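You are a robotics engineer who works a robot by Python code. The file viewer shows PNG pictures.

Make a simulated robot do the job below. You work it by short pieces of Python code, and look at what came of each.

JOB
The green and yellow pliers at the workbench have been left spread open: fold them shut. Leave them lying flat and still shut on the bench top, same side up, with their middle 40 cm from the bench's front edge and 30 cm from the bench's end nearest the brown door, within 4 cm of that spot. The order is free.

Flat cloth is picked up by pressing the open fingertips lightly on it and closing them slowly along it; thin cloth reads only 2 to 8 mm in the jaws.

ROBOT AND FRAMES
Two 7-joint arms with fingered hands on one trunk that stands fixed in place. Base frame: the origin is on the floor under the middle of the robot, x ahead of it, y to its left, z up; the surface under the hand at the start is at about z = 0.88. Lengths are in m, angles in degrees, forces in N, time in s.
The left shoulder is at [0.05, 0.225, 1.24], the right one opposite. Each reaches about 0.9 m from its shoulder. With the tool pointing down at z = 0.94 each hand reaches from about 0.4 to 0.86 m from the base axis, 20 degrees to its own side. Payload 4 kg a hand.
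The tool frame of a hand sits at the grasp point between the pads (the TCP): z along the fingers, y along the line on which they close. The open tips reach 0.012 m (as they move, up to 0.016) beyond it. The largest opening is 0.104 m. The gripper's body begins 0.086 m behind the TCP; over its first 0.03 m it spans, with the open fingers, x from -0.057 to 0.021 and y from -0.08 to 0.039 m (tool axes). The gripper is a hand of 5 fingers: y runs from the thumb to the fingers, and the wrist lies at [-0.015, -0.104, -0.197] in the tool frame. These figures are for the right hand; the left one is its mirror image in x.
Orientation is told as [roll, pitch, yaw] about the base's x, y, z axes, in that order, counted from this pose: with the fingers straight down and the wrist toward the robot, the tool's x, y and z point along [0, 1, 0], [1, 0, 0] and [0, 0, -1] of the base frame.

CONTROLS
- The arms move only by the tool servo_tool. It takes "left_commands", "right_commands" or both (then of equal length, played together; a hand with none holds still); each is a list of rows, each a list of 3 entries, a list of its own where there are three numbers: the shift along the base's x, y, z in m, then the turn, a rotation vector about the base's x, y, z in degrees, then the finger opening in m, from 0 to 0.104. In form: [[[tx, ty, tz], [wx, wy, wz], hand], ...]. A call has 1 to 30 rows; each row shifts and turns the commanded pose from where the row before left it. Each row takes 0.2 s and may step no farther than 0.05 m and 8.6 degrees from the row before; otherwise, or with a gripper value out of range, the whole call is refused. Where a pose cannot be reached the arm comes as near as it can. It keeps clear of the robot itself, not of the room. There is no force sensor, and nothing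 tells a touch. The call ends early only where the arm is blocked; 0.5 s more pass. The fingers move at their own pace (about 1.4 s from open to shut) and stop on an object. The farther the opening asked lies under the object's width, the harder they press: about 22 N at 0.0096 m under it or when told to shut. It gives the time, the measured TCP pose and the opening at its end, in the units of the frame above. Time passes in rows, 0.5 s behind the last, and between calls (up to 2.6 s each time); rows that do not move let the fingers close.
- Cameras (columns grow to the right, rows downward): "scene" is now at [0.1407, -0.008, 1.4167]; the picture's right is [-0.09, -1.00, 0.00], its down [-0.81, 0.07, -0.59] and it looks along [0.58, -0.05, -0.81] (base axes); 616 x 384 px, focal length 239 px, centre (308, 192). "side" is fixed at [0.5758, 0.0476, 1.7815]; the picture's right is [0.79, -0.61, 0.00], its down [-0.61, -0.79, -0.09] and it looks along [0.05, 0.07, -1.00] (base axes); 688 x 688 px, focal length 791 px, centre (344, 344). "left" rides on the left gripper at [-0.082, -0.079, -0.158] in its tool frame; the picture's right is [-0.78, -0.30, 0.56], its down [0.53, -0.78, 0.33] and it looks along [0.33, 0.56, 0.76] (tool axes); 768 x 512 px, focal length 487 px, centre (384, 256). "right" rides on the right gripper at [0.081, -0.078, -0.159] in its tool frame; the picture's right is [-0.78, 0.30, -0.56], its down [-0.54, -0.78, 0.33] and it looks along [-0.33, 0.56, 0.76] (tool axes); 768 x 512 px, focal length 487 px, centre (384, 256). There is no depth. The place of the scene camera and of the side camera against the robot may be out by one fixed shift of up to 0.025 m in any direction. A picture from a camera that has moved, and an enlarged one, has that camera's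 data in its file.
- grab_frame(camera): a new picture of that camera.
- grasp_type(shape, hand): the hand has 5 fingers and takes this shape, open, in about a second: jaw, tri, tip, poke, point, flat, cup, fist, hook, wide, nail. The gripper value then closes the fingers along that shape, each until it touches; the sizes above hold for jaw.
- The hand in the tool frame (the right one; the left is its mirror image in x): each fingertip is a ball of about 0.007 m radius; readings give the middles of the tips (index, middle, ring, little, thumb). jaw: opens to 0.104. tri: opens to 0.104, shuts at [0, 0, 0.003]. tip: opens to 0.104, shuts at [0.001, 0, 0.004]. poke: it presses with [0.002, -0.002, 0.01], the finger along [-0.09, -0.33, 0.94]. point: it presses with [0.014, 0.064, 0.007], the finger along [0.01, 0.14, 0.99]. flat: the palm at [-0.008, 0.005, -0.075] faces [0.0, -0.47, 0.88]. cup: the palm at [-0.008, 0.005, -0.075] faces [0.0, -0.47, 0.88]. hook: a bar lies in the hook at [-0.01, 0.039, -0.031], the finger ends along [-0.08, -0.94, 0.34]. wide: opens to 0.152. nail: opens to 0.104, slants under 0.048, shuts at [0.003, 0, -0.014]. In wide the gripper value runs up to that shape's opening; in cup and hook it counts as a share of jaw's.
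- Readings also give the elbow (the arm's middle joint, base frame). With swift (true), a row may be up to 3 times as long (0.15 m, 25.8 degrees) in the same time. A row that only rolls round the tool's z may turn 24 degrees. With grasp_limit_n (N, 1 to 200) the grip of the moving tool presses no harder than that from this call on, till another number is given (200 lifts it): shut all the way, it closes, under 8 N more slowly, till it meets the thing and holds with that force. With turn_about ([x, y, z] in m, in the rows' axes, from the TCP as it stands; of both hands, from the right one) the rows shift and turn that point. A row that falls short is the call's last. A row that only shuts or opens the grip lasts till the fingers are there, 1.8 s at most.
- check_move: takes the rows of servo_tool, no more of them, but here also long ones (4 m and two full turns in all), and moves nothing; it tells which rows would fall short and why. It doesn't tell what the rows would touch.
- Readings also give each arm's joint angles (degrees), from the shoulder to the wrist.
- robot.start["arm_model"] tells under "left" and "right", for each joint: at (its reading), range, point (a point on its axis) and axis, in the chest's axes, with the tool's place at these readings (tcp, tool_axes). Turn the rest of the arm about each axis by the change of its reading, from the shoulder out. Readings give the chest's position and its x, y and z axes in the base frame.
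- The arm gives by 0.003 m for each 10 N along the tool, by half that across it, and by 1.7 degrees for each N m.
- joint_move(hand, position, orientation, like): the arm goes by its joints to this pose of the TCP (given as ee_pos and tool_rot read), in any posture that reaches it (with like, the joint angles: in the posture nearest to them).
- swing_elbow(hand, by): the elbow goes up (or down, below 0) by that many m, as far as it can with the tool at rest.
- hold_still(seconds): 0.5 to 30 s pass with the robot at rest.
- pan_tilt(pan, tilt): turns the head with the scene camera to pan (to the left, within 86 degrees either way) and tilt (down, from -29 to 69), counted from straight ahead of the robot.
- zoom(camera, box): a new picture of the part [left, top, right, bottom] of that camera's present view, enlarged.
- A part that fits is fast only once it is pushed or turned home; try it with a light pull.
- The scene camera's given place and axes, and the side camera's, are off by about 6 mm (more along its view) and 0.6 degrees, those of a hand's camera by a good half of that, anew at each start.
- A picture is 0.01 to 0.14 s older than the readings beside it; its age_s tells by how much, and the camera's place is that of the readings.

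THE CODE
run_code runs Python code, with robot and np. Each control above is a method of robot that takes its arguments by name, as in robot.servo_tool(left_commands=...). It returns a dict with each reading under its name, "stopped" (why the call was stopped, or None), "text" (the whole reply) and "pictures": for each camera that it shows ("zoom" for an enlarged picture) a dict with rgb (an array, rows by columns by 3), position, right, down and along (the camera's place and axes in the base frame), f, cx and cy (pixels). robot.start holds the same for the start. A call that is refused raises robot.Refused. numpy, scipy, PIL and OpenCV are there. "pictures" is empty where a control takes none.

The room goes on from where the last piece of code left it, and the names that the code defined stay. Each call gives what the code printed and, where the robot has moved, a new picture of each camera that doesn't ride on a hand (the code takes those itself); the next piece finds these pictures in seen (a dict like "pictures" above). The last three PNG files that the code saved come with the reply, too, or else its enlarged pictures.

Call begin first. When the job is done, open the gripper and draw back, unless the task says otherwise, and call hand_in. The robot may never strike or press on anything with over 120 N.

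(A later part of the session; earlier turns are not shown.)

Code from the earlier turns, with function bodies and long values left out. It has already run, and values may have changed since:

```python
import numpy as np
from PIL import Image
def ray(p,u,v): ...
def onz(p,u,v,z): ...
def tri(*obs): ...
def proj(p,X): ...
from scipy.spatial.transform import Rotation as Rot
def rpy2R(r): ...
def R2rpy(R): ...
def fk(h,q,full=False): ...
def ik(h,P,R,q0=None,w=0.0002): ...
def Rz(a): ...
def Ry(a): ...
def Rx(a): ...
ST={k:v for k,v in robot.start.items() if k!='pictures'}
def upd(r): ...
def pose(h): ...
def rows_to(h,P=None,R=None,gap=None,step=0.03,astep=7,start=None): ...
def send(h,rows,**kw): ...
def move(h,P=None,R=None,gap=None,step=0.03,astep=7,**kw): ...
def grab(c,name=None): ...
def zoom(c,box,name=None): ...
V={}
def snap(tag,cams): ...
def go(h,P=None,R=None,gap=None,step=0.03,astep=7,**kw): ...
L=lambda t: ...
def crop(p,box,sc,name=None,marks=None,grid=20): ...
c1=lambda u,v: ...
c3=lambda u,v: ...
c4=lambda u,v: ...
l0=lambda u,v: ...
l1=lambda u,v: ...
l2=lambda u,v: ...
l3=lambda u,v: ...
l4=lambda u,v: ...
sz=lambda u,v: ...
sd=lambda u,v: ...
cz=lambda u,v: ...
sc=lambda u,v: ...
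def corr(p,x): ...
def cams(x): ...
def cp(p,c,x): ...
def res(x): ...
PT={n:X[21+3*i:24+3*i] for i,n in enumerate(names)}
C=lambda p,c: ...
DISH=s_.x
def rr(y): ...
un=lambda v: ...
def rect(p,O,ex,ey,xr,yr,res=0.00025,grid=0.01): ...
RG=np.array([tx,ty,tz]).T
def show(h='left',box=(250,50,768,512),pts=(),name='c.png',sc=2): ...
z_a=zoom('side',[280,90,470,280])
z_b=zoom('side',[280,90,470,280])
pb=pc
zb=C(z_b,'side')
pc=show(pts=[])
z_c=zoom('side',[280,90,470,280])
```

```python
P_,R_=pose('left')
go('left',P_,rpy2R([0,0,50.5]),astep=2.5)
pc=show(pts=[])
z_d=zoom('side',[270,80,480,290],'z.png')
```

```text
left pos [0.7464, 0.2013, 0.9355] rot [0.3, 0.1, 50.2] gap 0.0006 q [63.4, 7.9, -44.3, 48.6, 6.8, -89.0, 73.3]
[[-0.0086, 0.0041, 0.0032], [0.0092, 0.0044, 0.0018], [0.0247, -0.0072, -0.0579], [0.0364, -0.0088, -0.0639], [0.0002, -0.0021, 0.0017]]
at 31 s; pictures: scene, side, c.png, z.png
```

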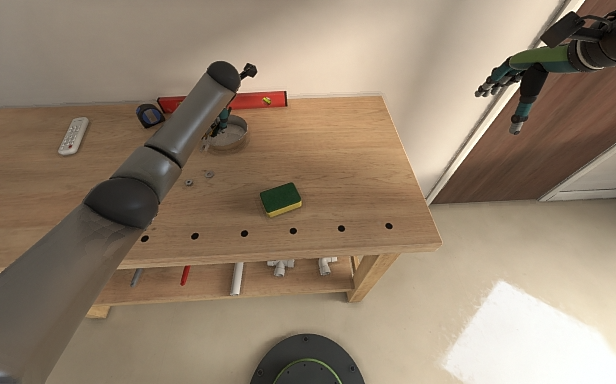

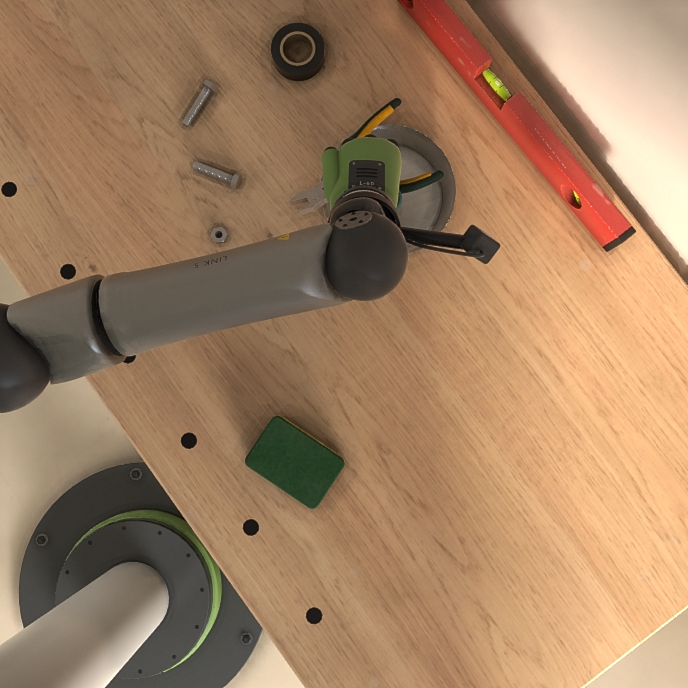

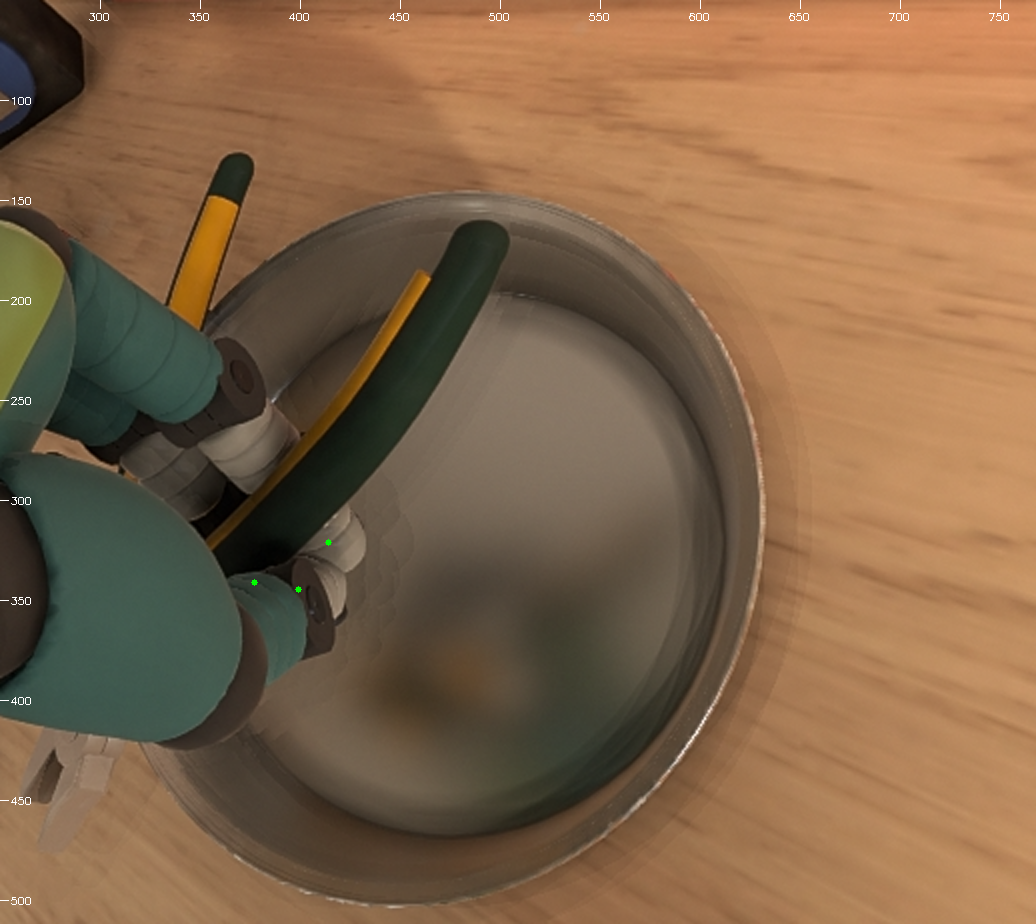

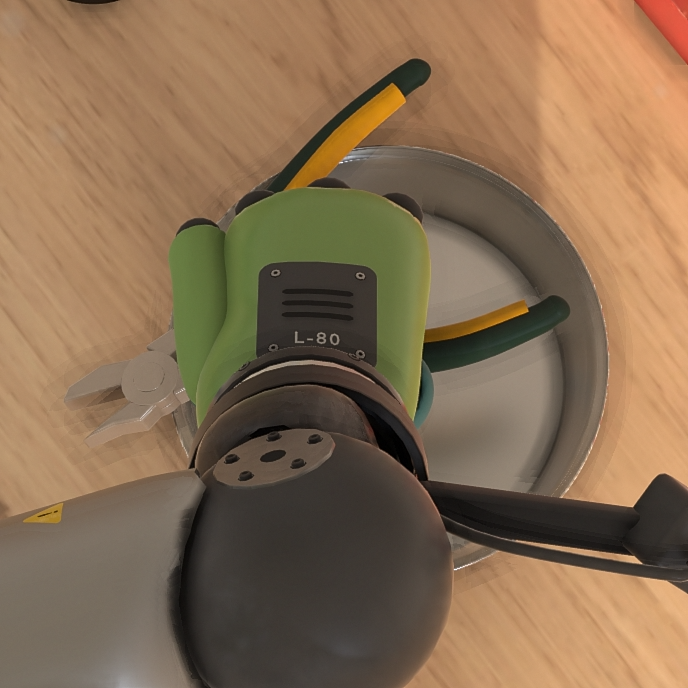

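```python
pb=pc;zb=C(z_d,'side')
hc=lambda u,v:(pb,250+u/2,50+v/2)
for k,a,c in [('tipA',(236,169),(417,72)),('tipB',(484,244),(554,310)),('yA',(208,195),(391,83)),('yB',(431,278),(529,313)),('jaw1',(27,800),(66,403)),('jaw2',(48,850),(86,445))]:
    print(k,tri(hc(*a),(zb,*c)))
q=zoom('scene',[180,95,270,160],'z2.png')
print(tri((C(q,'scene'),0,0),(zb,148,378)))
```

```text
tipA (array([0.8322, 0.2729, 0.9288]), [0.0007149035325035303, 0.0007149035325035404])
tipB (array([0.8095, 0.1753, 0.9605]), [0.0013848217667655118, 0.001384821766765306])
yA (array([0.8222, 0.2743, 0.9324]), [0.0009890517354144686, 0.0009890517354146245])
yB (array([0.8008, 0.1789, 0.9652]), [0.0008759837393899885, 0.0008759837393901571])
jaw1 (array([0.6702, 0.2583, 0.9181]), [9.473330308061929e-05, 9.473330308067903e-05])
jaw2 (array([0.6666, 0.2421, 0.9218]), [0.00020860992998911475, 0.00020860992998901677])
(array([0.6634, 0.226 , 1.1059]), [0.023356193458797768, 0.02335619345879785])
at 31 s; pictures: z2.png
```

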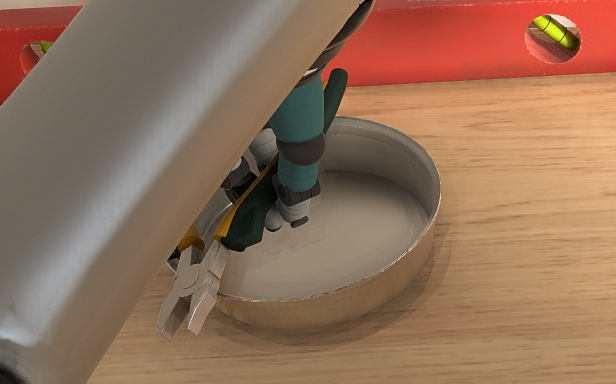

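```python
P_,R_=pose('left')
go('left',[0.7455,0.1995,0.9075],Rot.from_rotvec(0.5*Rot.from_matrix(RG@R_.T).as_rotvec()).as_matrix()@R_,step=0.004,astep=2.5)
pc=show(pts=[PT[k] for k in ['tipA','tipB']],name='c0.png')
send('left',[[[0,0,0],[0,0,0],g] for g in (0.004,0.008,0.012,0.016,0.022,0.03,0.036)])
pc=show(pts=[PT[k] for k in ['tipA','tipB']])
```

```text
left pos [0.7453, 0.1997, 0.9077] rot [6.7, -4.2, 50.1] gap 0.0001 q [64.3, 3.6, -48.4, 39.7, 2.4, -87.2, 73.7]
[[-0.0064, 0.0055, 0.0037], [0.0065, 0.0032, 0.0024], [0.0254, -0.0049, -0.0657], [0.0373, -0.0045, -0.071], [-0.001, -0.0023, 0.0009]]
left pos [0.7457, 0.1993, 0.908] rot [6.7, -4.1, 49.9] gap 0.0389 q [64.3, 3.6, -48.4, 39.7, 2.5, -87.2, 73.6]
[[-0.0076, 0.0251, 0.0036], [0.0086, 0.0244, 0.0037], [0.025, -0.0067, -0.0565], [0.0373, -0.0083, -0.0621], [-0.0004, -0.0292, 0.0031]]
at 36 s; pictures: scene, side, c0.png, c.png
```

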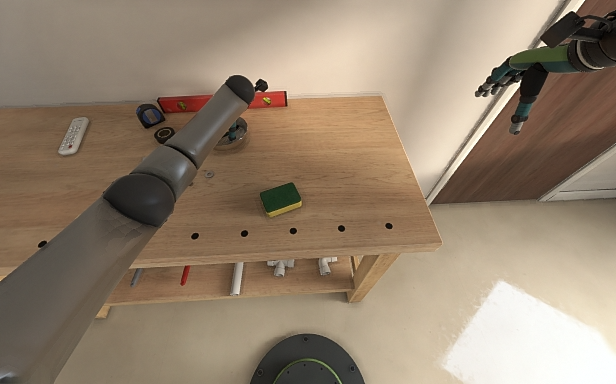

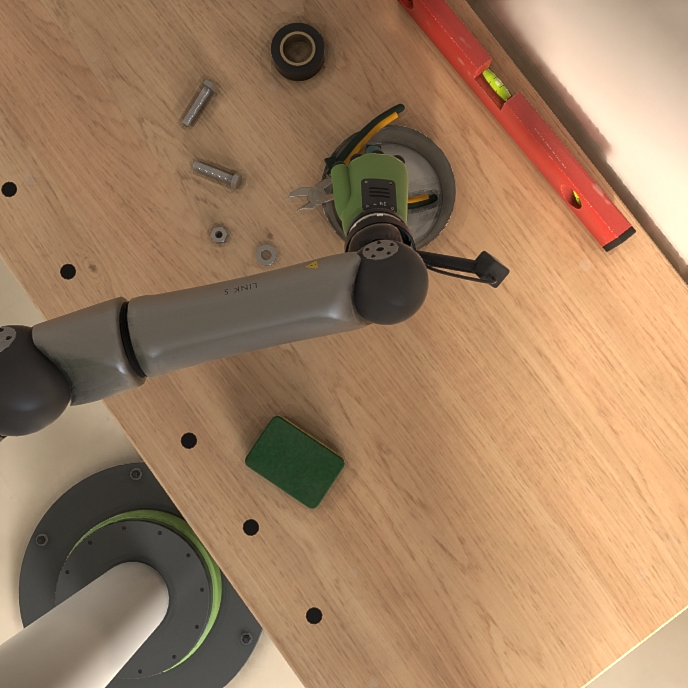

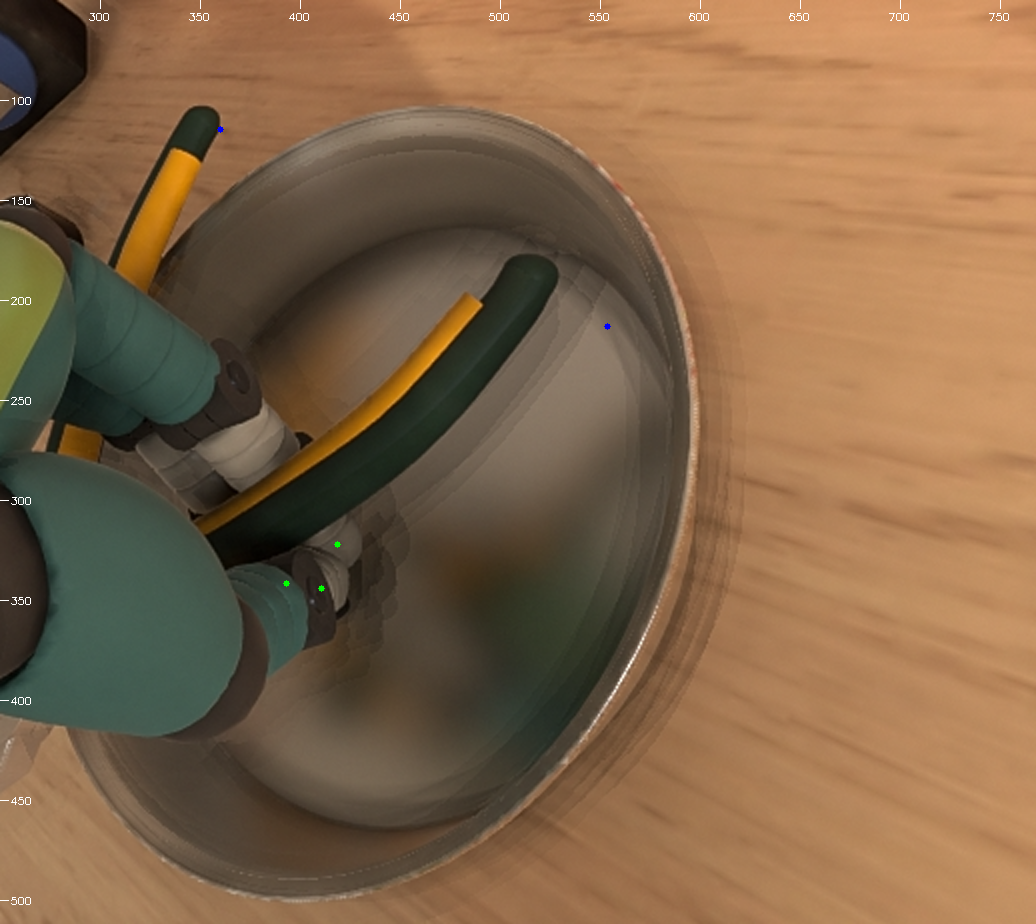

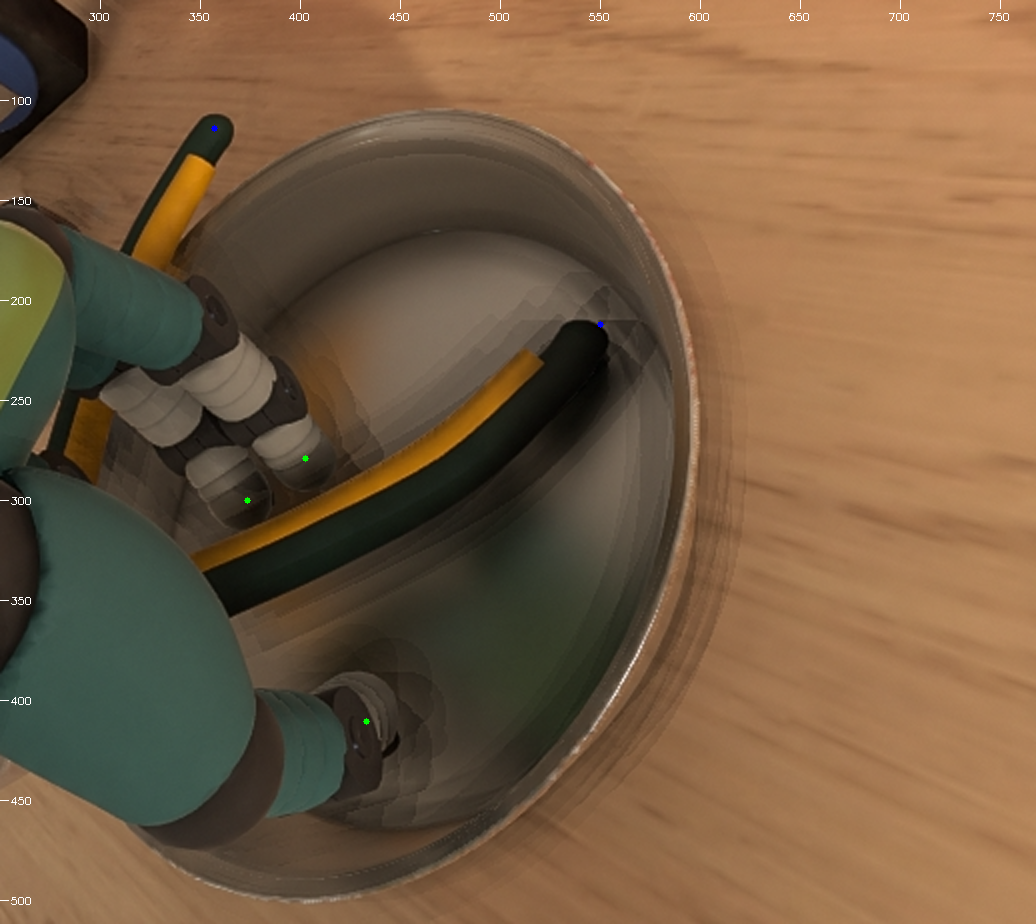

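```python
P_,R_=pose('left')
go('left',P_+np.array([0.002,-0.006,0.06]),R_,step=0.012)
go('left',[0.70,0.24,1.0],rpy2R([0,0,55]),gap=0.07)
pA=C(grab('left'),'left');crop(pA,(370,130,768,512),2.5,'cA.png',None,20)
go('left',[0.60,0.27,1.03],rpy2R([0,0,12]))
pB=C(grab('left'),'left');crop(pB,(430,0,720,280),3.5,'cB.png',None,20)
zS=C(zoom('side',[280,90,470,280],'z.png'),'side')
```

```text
left pos [0.7477, 0.193, 0.9664] rot [6.8, -4.2, 50.0] gap 0.0354 q [67.8, 3.9, -46.8, 43.6, 2.9, -93.4, 70.7]
left pos [0.7001, 0.24, 0.9986] rot [-0.1, -0.1, 54.5] gap 0.0704 q [60.9, 17.1, -41.6, 69.6, 9.0, -104.6, 74.2]
left pos [0.5986, 0.269, 1.0315] rot [0.0, -0.1, 12.1] gap 0.0704 q [48.2, 40.0, -33.4, 105.2, 33.6, -95.7, 44.5]
at 40 s; pictures: scene, side, cA.png, cB.png, z.png
```

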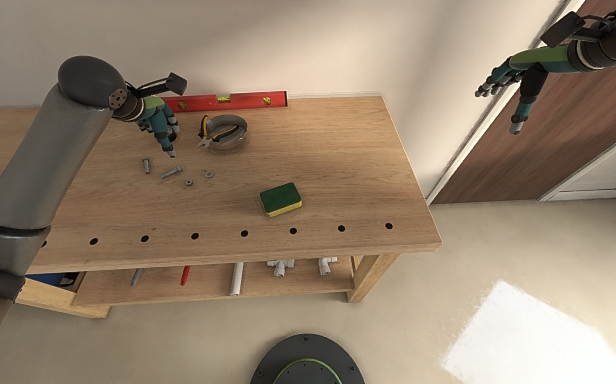

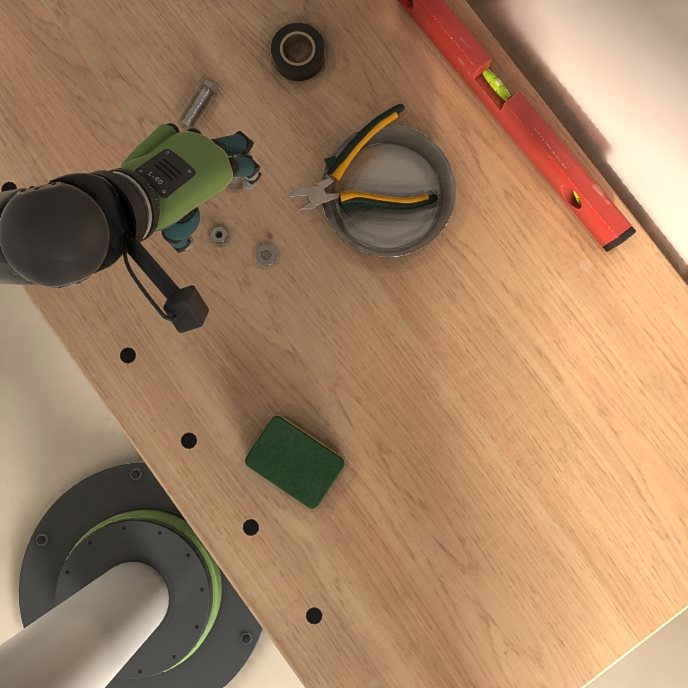

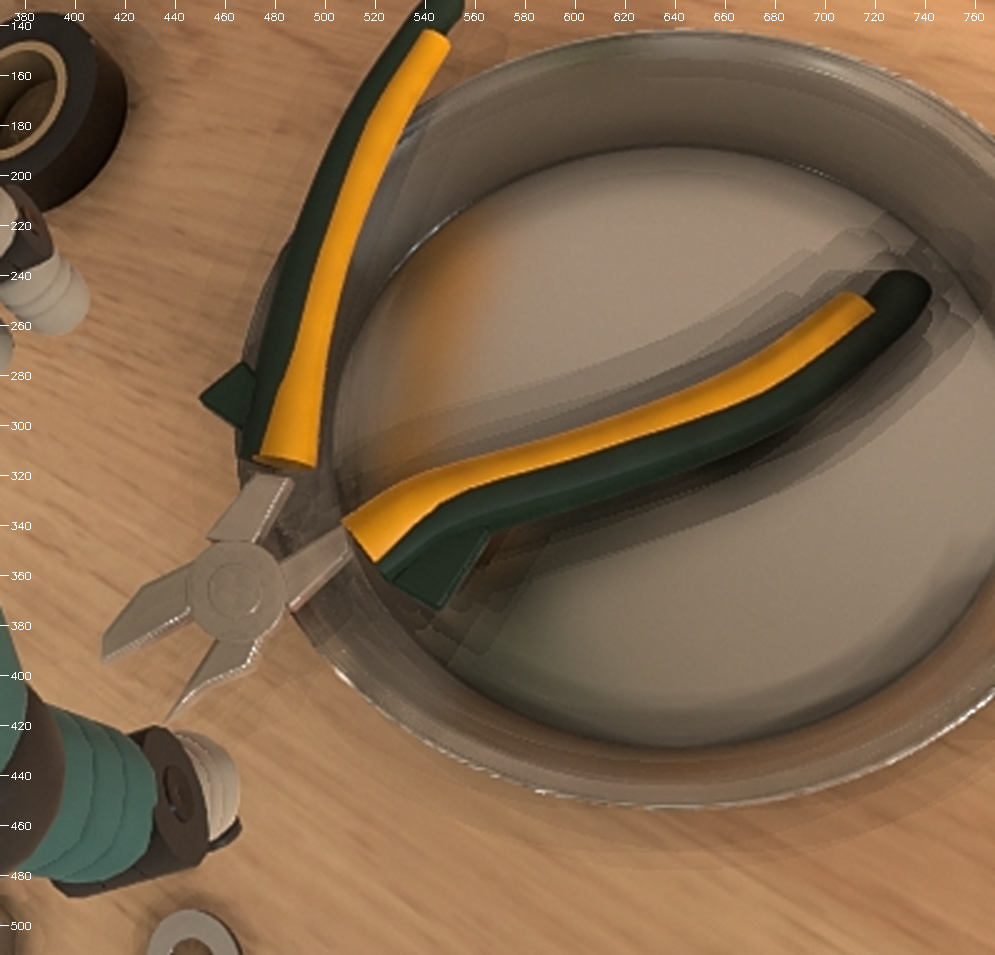

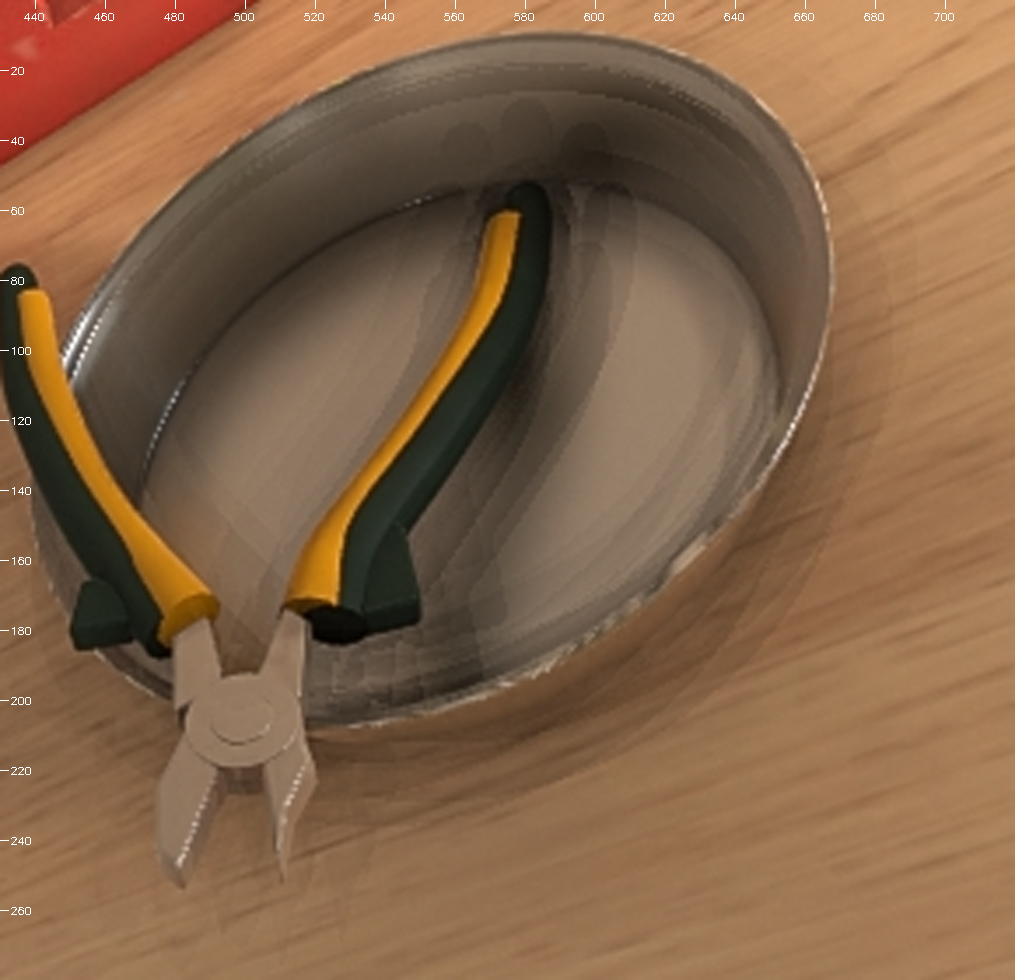

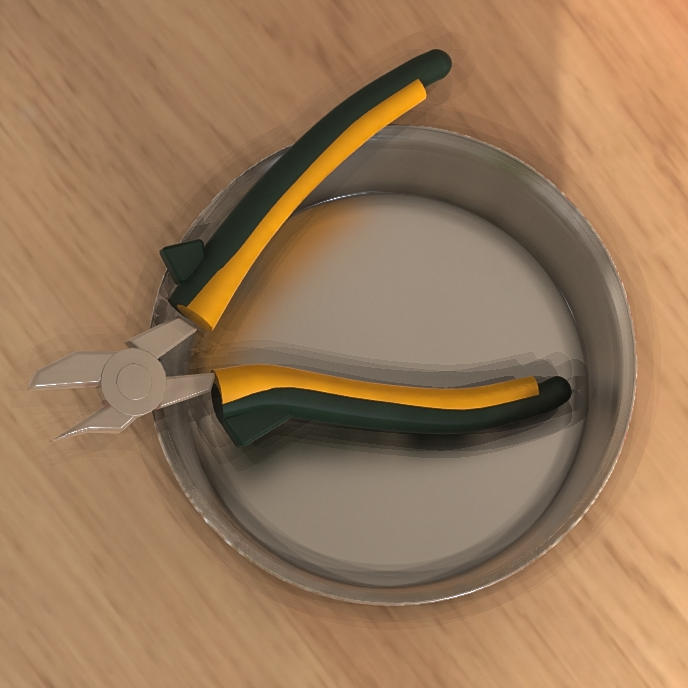

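```python
ca=lambda u,v:(pA,370+u/2.5,130+v/2.5);cb=lambda u,v:(pB,430+u/3.5,v/3.5);cs=lambda u,v:(zS,u,v)
Q={}
for k,o in {'pivot':[ca(234,592),cb(241,720),cs(133,382)],'tipA':[cb(19,283),cs(437,64)],'tipB':[ca(904,296),cb(528,202),cs(556,391)],'jaw1':[ca(103,660),cb(182,888),cs(29,389)],'jaw2':[ca(167,721),cb(283,882),cs(52,440)],'gA':[ca(200,398),cb(72,637),cs(161,250)],'gB':[ca(440,608),cb(420,612),cs(241,445)],'yA':[ca(425,29),cb(20,292),cs(419,80)],'yB':[ca(874,310),cb(520,212),cs(538,393)]}.items():
    Q[k],e=tri(*o);print(k,Q[k],np.round(e,4))
def frame(Q,n0=np.array([0.09,-0.27,0.96])):
    piv=Q['pivot']-0.005*n0
    n=un(np.cross(Q['tipB']-piv,Q['tipA']-piv));b=un(un(Q['tipB']-piv)+un(Q['tipA']-piv));lat=np.cross(n,b)
    print('piv',piv,'n',n,'b',b,'lat',lat,'tipdist',np.linalg.norm(Q['tipA']-Q['tipB']))
    return piv,n,b,lat
piv,n,b,lat=frame(Q)
a1=rect(pA,piv,b,lat,(-0.04,0.15),(-0.08,0.08));a2=rect(zS,piv,b,lat,(-0.04,0.15),(-0.08,0.08))
Image.fromarray(np.hstack([a1,a2])).save('rect.png')
for th in range(40,150,10):
    w=np.array([DISH[0]+DISH[3]*np.cos(np.radians(th)),DISH[1]+DISH[3]*np.sin(np.radians(th)),DISH[2]])-piv
    print(th,np.array([w@b,w@lat,w@n]))
```

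```text
pivot [0.6965 0.2427 0.9362] [0.0007 0.0008 0.0005]
tipA [0.831  0.2663 0.9269] [0.0002 0.0002]
tipB [0.8025 0.168  0.9026] [0.0006 0.0007 0.0004]
jaw1 [0.6707 0.2607 0.9362] [0.0005 0.0003 0.0007]
jaw2 [0.6672 0.245  0.9309] [0.0003 0.0004 0.0004]
gA [0.7278 0.269  0.9375] [0.0007 0.0006 0.0007]
gB [0.7126 0.2111 0.9202] [0.0004 0.0006 0.0003]
yA [0.8216 0.2643 0.9324] [0.0008 0.0007 0.0004]
yB [0.7965 0.1703 0.9078] [0.0003 0.0005 0.0004]
piv [0.6961 0.2441 0.9314] n [ 0.0752 -0.2595  0.9628] b [ 0.9662 -0.2199 -0.1347] lat [0.2467 0.9404 0.2341] tipdist 0.10521259106516394
40 [ 0.1215  0.0347 -0.0034]
50 [ 0.1106  0.0411 -0.0065]
60 [ 0.0986  0.0455 -0.0092]
70 [ 0.086   0.0477 -0.0115]
80 [ 0.073   0.0478 -0.0133]
90 [ 0.0602  0.0457 -0.0146]
100 [ 0.0479  0.0414 -0.0153]
110 [ 0.0365  0.0351 -0.0154]
120 [ 0.0263  0.027  -0.0148]
130 [ 0.0176  0.0173 -0.0137]
140 [ 0.0107  0.0064 -0.012 ]
at 40 s; pictures: rect.png
```

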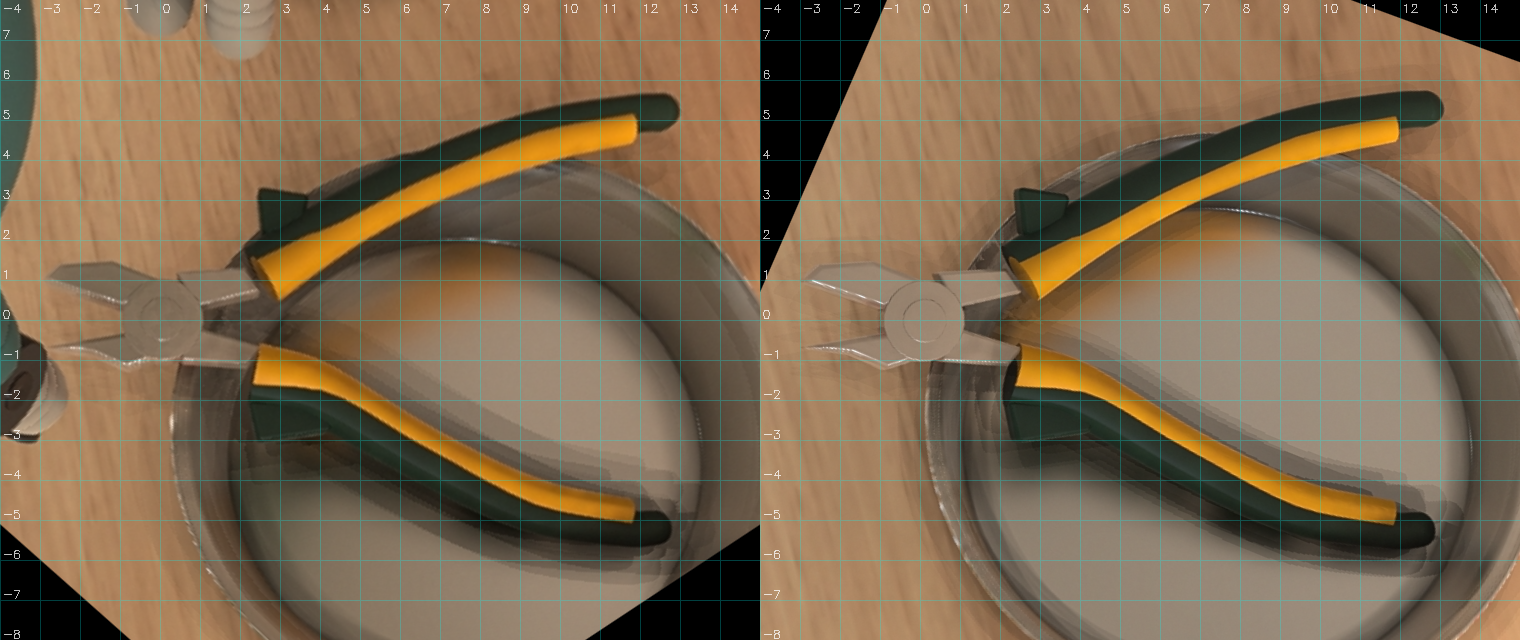

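```python
piv2=piv-np.array([0,0,0.0025])
def rv(axis,deg): return Rot.from_rotvec(un(axis)*np.radians(deg)).as_matrix()
def toolR(n,lat,back=0,roll=0):
    R=np.array([np.cross(lat,-n),lat,-n]).T
    return rv(np.cross(lat,n),roll)@rv(lat,-back)@R
G2=piv2+0.051*b+0.002*lat+0.002*n
for back in [6,8,10,12]:
    R=toolR(n,lat,back,1.0);print(back,R2rpy(R),ik('left',G2,R,[64,3,-48,39,2,-87,85]))
RG2=toolR(n,lat,10,1.0)
r=upd(robot.grasp_type(shape='jaw',hand='left'))
go('left',[0.70,0.24,1.0],rpy2R([0,0,55]),gap=0.09)
go('left',G2+np.array([0,-0.004,0.04]),RG2,step=0.015,astep=5)
for t in ST['left_fingertips']:
    w=G2+RG2@np.array(t)-piv2;print(np.array([w@b,w@lat,w@n]))
pc=show(pts=[Q[k]-[0,0,0.0025] for k in ['tipA','tipB','gA','gB','yB','yA']]+[G2+RG2@np.array(t) for t in ST['left_fingertips']])
```

```text
6 [  2.0014 -14.5315  75.1577] (array([ 71.9395,  -5.0403, -51.9105,  16.5715,  -3.783 , -89.7125,
        96.307 ]), np.float64(0.0002106123050399182), np.float64(6.637739576775256e-05))
8 [  0.0014 -14.5315  75.1577] (array([ 69.0018,  -1.6449, -51.504 ,  25.5251,  -4.5878, -92.5843,
        97.1587]), np.float64(5.949463728474457e-05), np.float64(2.0559308038930153e-05))
10 [ -1.9986 -14.5315  75.1577] (array([ 66.9775,   0.5705, -51.1604,  31.3739,  -5.2264, -93.8453,
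        98.1062]), np.float64(2.151178735086909e-05), np.float64(1.0171538563109883e-05))
12 [ -3.9986 -14.5315  75.1577] (array([ 65.2849,   2.3357, -50.8335,  36.0331,  -5.8301, -94.4794,
        99.0903]), np.float64(6.357104605409369e-06), np.float64(6.946248831808882e-06))
left pos [0.6998, 0.2408, 1.0001] rot [-0.2, -0.1, 55.2] gap 0.0925 q [60.9, 16.7, -40.8, 69.3, 8.0, -104.9, 74.0]
left pos [0.747, 0.2295, 0.9657] rot [-2.1, -14.3, 75.1] gap 0.0925 q [68.5, 0.9, -47.7, 35.3, -7.6, -98.0, 94.6]
[ 0.0568  0.0507 -0.0026]
[ 0.0409  0.0533 -0.0028]
[ 0.0236  0.0555 -0.0021]
[0.006  0.0533 0.0112]
[ 0.0517 -0.0515 -0.0022]
[[-0.0048, 0.0486, 0.0064], [0.0109, 0.0512, 0.0039], [0.0279, 0.0534, 0.0002], [0.0429, 0.0515, -0.016], [-0.0001, -0.0536, 0.0033]]
at 45 s; pictures: scene, side, c.png
```

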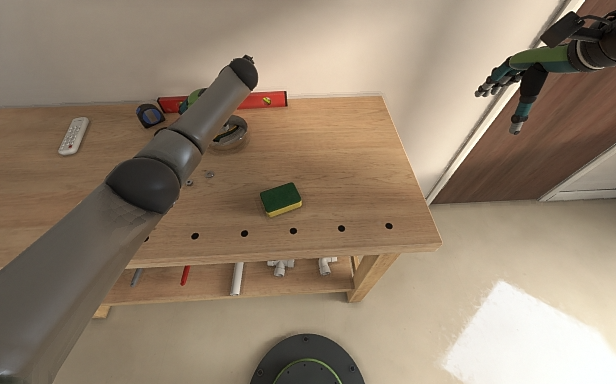

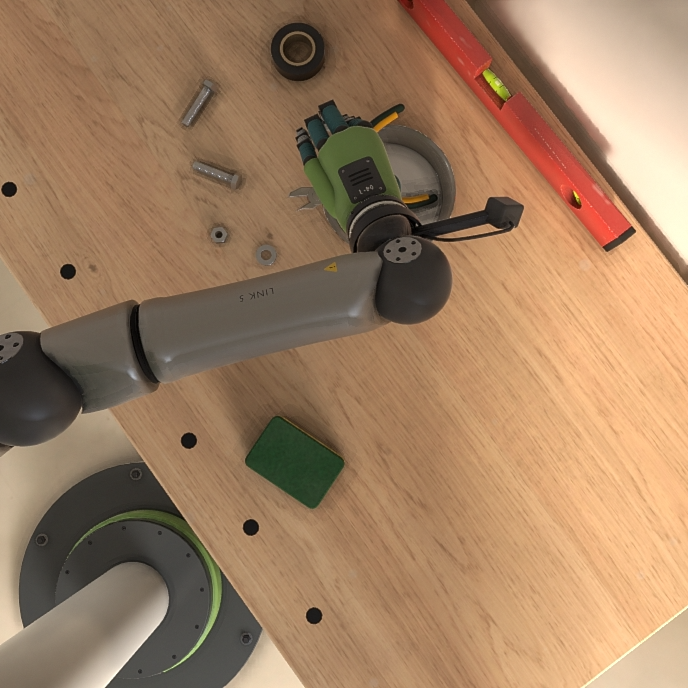

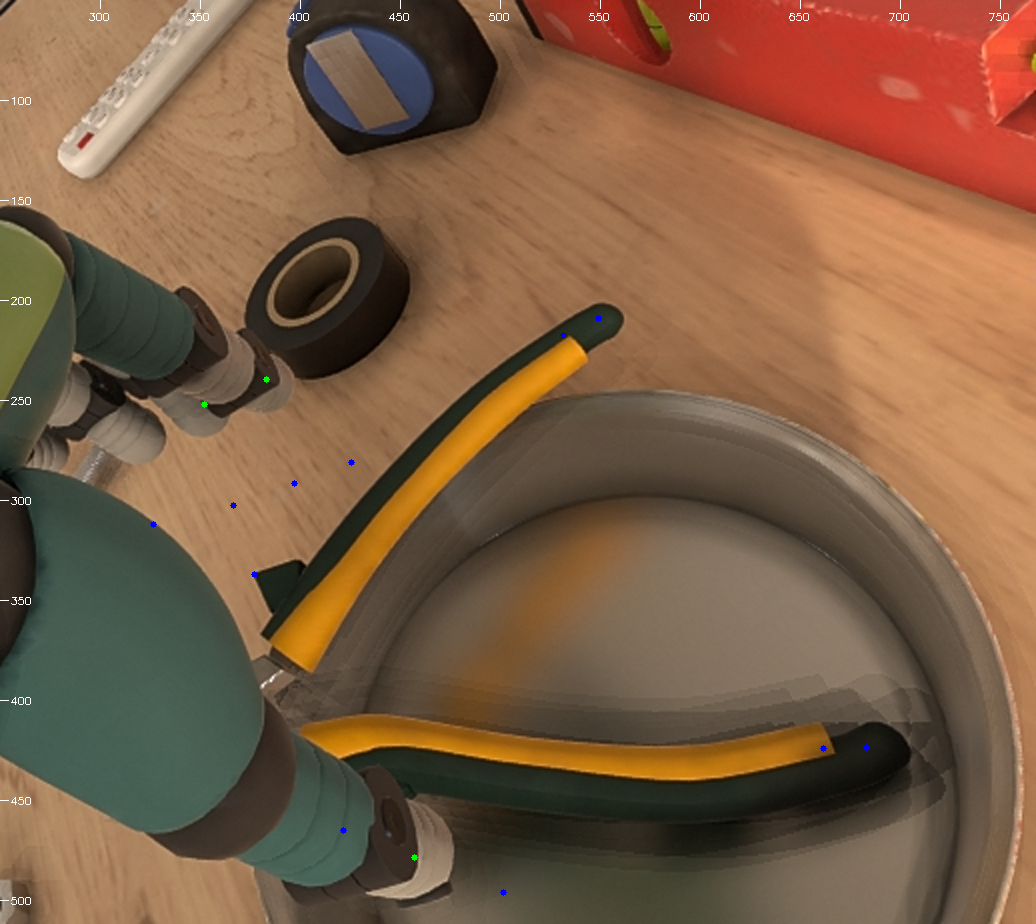

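```python
G2b=G2+0.001*n
go('left',G2b+np.array([0,-0.002,0.01]),RG2,step=0.01)
go('left',G2b,RG2,step=0.005)
def tipsframe():
    P_,R_=pose('left')
    for t in ST['left_fingertips']:
        w=P_+R_@np.array(t)-piv2;print(np.array([w@b,w@lat,w@n]))
tipsframe()
ref=[Q[k]-[0,0,0.0025] for k in ['tipA','tipB','gA','gB','yB','yA']]
pc=show(pts=ref,name='c0.png')
send('left',[[[0,0,0],[0,0,0],g] for g in (0.084,0.079,0.074)],grasp_limit_n=15)
tipsframe()
pc=show(pts=ref)
z_=zoom('side',[270,80,480,290],'z.png')
```

```text
left pos [0.7471, 0.2313, 0.935] rot [-2.1, -14.4, 75.1] gap 0.0925 q [67.2, -0.3, -47.8, 31.3, -8.3, -94.2, 96.6]
left pos [0.7468, 0.2349, 0.925] rot [-2.0, -14.8, 75.0] gap 0.0925 q [66.5, -0.3, -48.0, 30.7, -8.8, -93.3, 97.2]
[ 0.0575  0.0517 -0.002 ]
[ 0.0416  0.0543 -0.0022]
[ 0.0242  0.0565 -0.0014]
[0.0066 0.0544 0.0119]
[ 0.0521 -0.0505 -0.002 ]
[[-0.0048, 0.0486, 0.0064], [0.0109, 0.0512, 0.0039], [0.0279, 0.0534, 0.0002], [0.0429, 0.0515, -0.016], [-0.0001, -0.0536, 0.0033]]
left pos [0.7468, 0.2353, 0.9253] rot [-2.0, -14.8, 75.1] gap 0.0714 q [66.5, -0.3, -48.0, 30.7, -8.8, -93.4, 97.2]
[0.0584 0.047  0.0005]
[ 0.0414  0.0465 -0.0025]
[ 0.0251  0.0473 -0.0014]
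[0.0073 0.0457 0.0093]
[ 0.0518 -0.0375 -0.0004]
[[-0.0063, 0.0435, 0.0042], [0.0109, 0.0429, 0.0042], [0.0268, 0.0438, 0.0003], [0.0425, 0.0424, -0.0133], [0.0, -0.041, 0.0021]]
at 50 s; pictures: scene, side, c0.png, c.png, z.png
```

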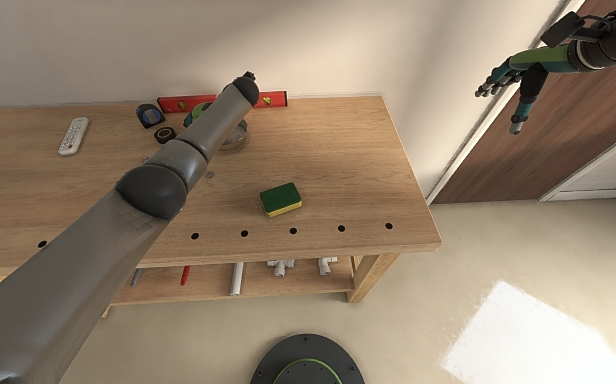

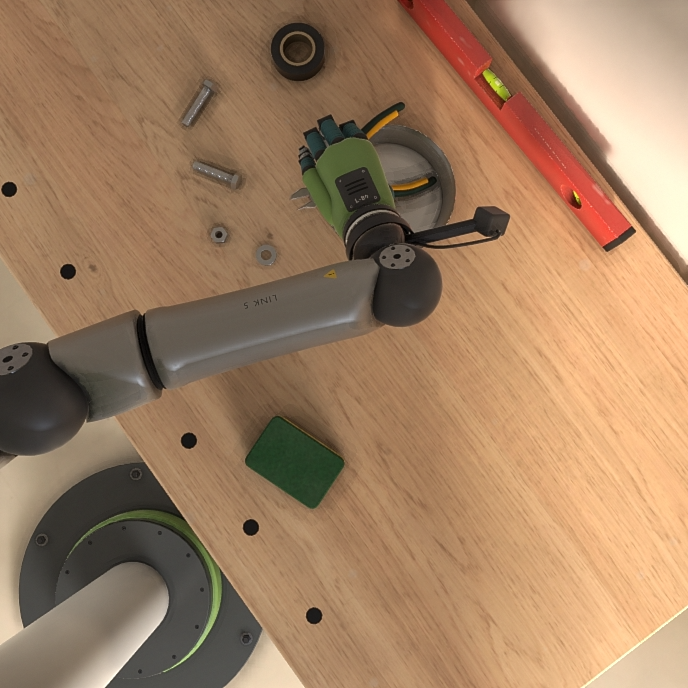

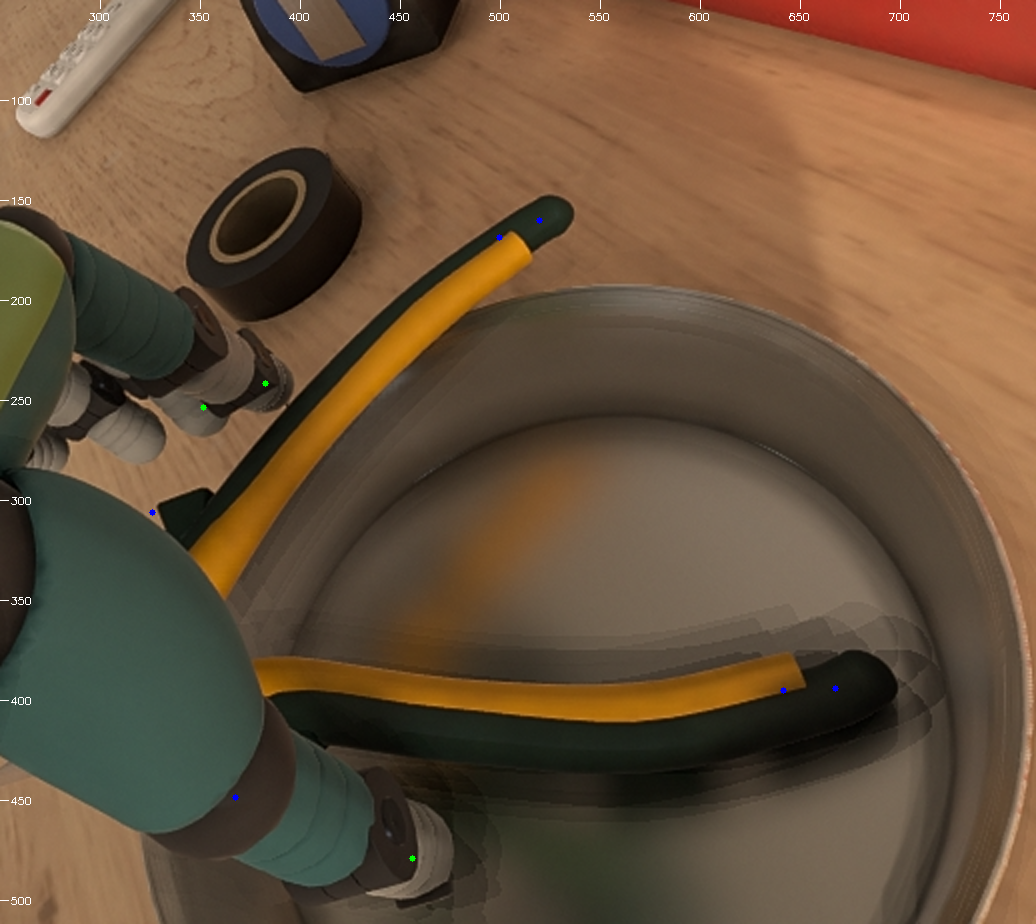

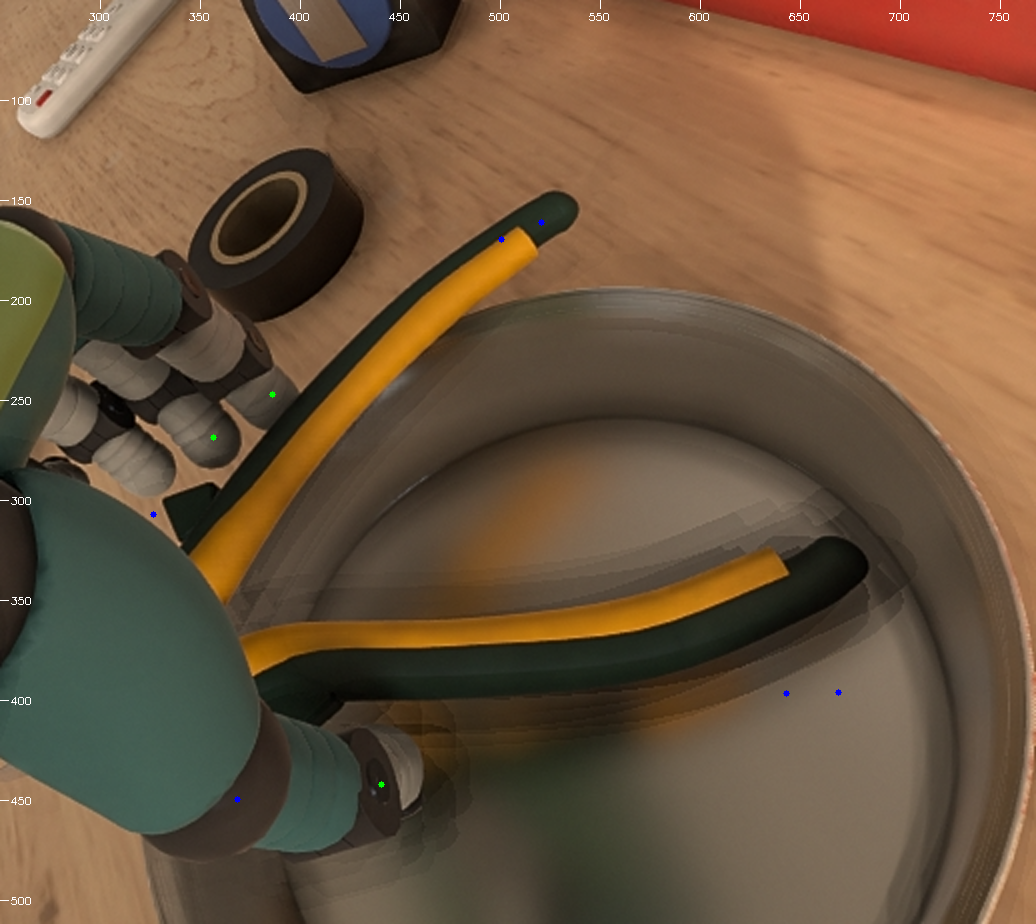

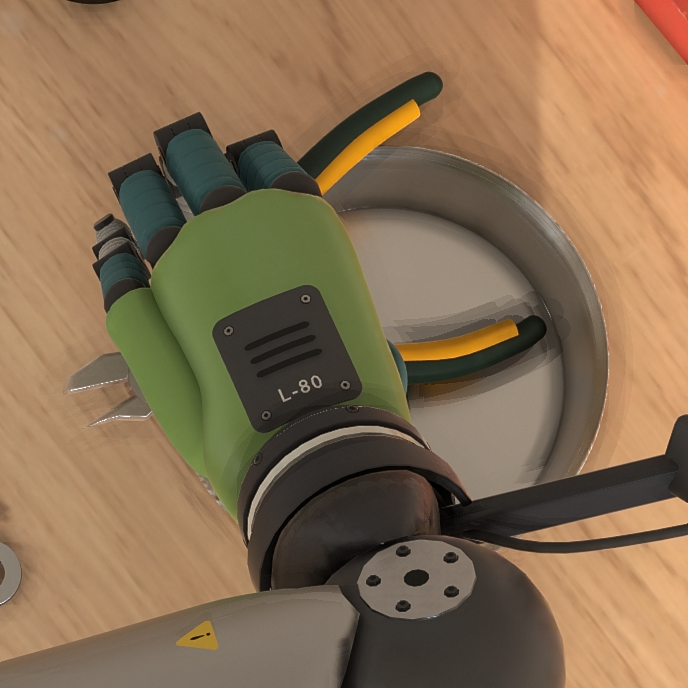

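```python
def meas(pc,zb,items,box=(250,50),sc=2):
    out={}
    for k,a,c in items:
        x,e=tri((pc,box[0]+a[0]/sc,box[1]+a[1]/sc),(zb,*c));w=x-piv2;P_,R_=pose('left')
        out[k]=x;print(k,x,round(e[0],4),'plane',np.array([w@b,w@lat,w@n]),'tool',R_.T@(x-P_))
    return out
m=meas(pc,C(z_,'side'),[('tipA',(558,211),(429,85)),('tipB',(838,565),(533,329)),('yA',(519,228),(413,99)),('yB',(789,573),(518,336))])
print(np.linalg.norm(m['tipA']-m['tipB']))
```

```text
tipA [0.8351 0.269  0.9212] 0.0009 plane [ 0.1299  0.0559 -0.0035] tool [-0.076   0.0524  0.0208]
tipB [0.818  0.1858 0.8932] 0.0009 plane [ 0.1354 -0.0331 -0.0101] tool [-0.0806 -0.0368  0.0263]
yA [0.826  0.2671 0.9265] 0.0007 plane [0.1208 0.0532 0.0015] tool [-0.0679  0.0497  0.0142]
yB [0.8103 0.1859 0.9011] 0.001 plane [ 0.1269 -0.0331 -0.0031] tool [-0.0735 -0.0366  0.0179]
0.08944159255218424
at 50 s; pictures: none, as the robot has not moved
```

```python
def camfrom(h,P,R):
    sg=1 if h=='right' else -1
    p0=V['0'][h];P0=np.array(V['0']['st'][h+'_ee_pos']);Rr=rpy2R(V['0']['st'][h+'_tool_rot'])
    q=dict(p0);q['position']=P+R@Rr.T@(p0['position']-P0)
    for k in('right','down','along'): q[k]=R@Rr.T@p0[k]
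    return q
for yaw,pit,P in [(65,15,[0.62,-0.2,0.98]),(70,20,[0.66,-0.2,0.98]),(60,25,[0.6,-0.2,0.97]),(75,25,[0.7,-0.2,0.97])]:
    R=rpy2R([0,-pit,yaw]);P=np.array(P)
    q,e,ea=ik('right',P,R,ST['right_joint angles']);c=camfrom('right',P,R)
    print(yaw,pit,np.round(q),round(e,1),c['position'],proj(c,[0.76,0.22,0.92]),fk('right',q,True)[2][3])
```

```text
65 15 [ 43.  35. -25.  82.  83. -74. -47.] 0.0 [ 0.497  -0.2726  1.1138] [368.7162  25.4191] [ 0.2647 -0.4191  1.0391]
70 20 [ 49.  28. -22.  66.  86. -79. -61.] 0.0 [ 0.5399 -0.2936  1.103 ] [346.8661  57.7719] [ 0.2982 -0.384   1.047 ]
60 25 [ 31.  37. -18.  90.  87. -65. -47.] 0.0 [ 0.4604 -0.2802  1.0813] [318.2113  62.4206] [ 0.2158 -0.4295  1.006 ]
75 25 [ 58.  20. -17.  42.  86. -84. -78.] 0.0 [ 0.5859 -0.3136  1.0813] [330.4659  79.4711] [ 0.3405 -0.3428  1.0792]
at 50 s; pictures: none, as the robot has not moved
```

```python
go('right',[0.60,-0.28,1.06],rpy2R([0,-12,35]))
go('right',[0.66,-0.2,0.98],rpy2R([0,-22,70]))
def rview(X,half=55,name='rv.png',marks=()):
    p=grab('right');u,v=proj(p,X)
    l=int(np.clip(u-1.5*half,0,768-3*half));t=int(np.clip(v-half,0,512-2*half))
    q=zoom('right',[l,t,l+3*half,t+2*half])
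    crop(q,(0,0,q['rgb'].shape[1],q['rgb'].shape[0]),1.5,name,[(*proj(q,m_),(255,0,0)) for m_ in marks],100)
    return q
def tipsW(h='left'):
    P_,R_=pose(h);return [P_+R_@np.array(t) for t in ST[h+'_fingertips']]
qr=rview([0.75,0.22,0.925],60,marks=tipsW())
```

```text
right pos [0.5978, -0.281, 1.0588] rot [0.0, -12.0, 35.1] gap 0.1038 q [43.3, 52.0, -25.8, 100.7, 71.9, -67.8, -7.5]
right pos [0.6624, -0.1978, 0.9798] rot [0.6, -22.2, 69.7] gap 0.1038 q [50.6, 31.3, -28.5, 64.3, 94.6, -74.1, -62.4]
at 54 s; pictures: scene, side, rv.png
```

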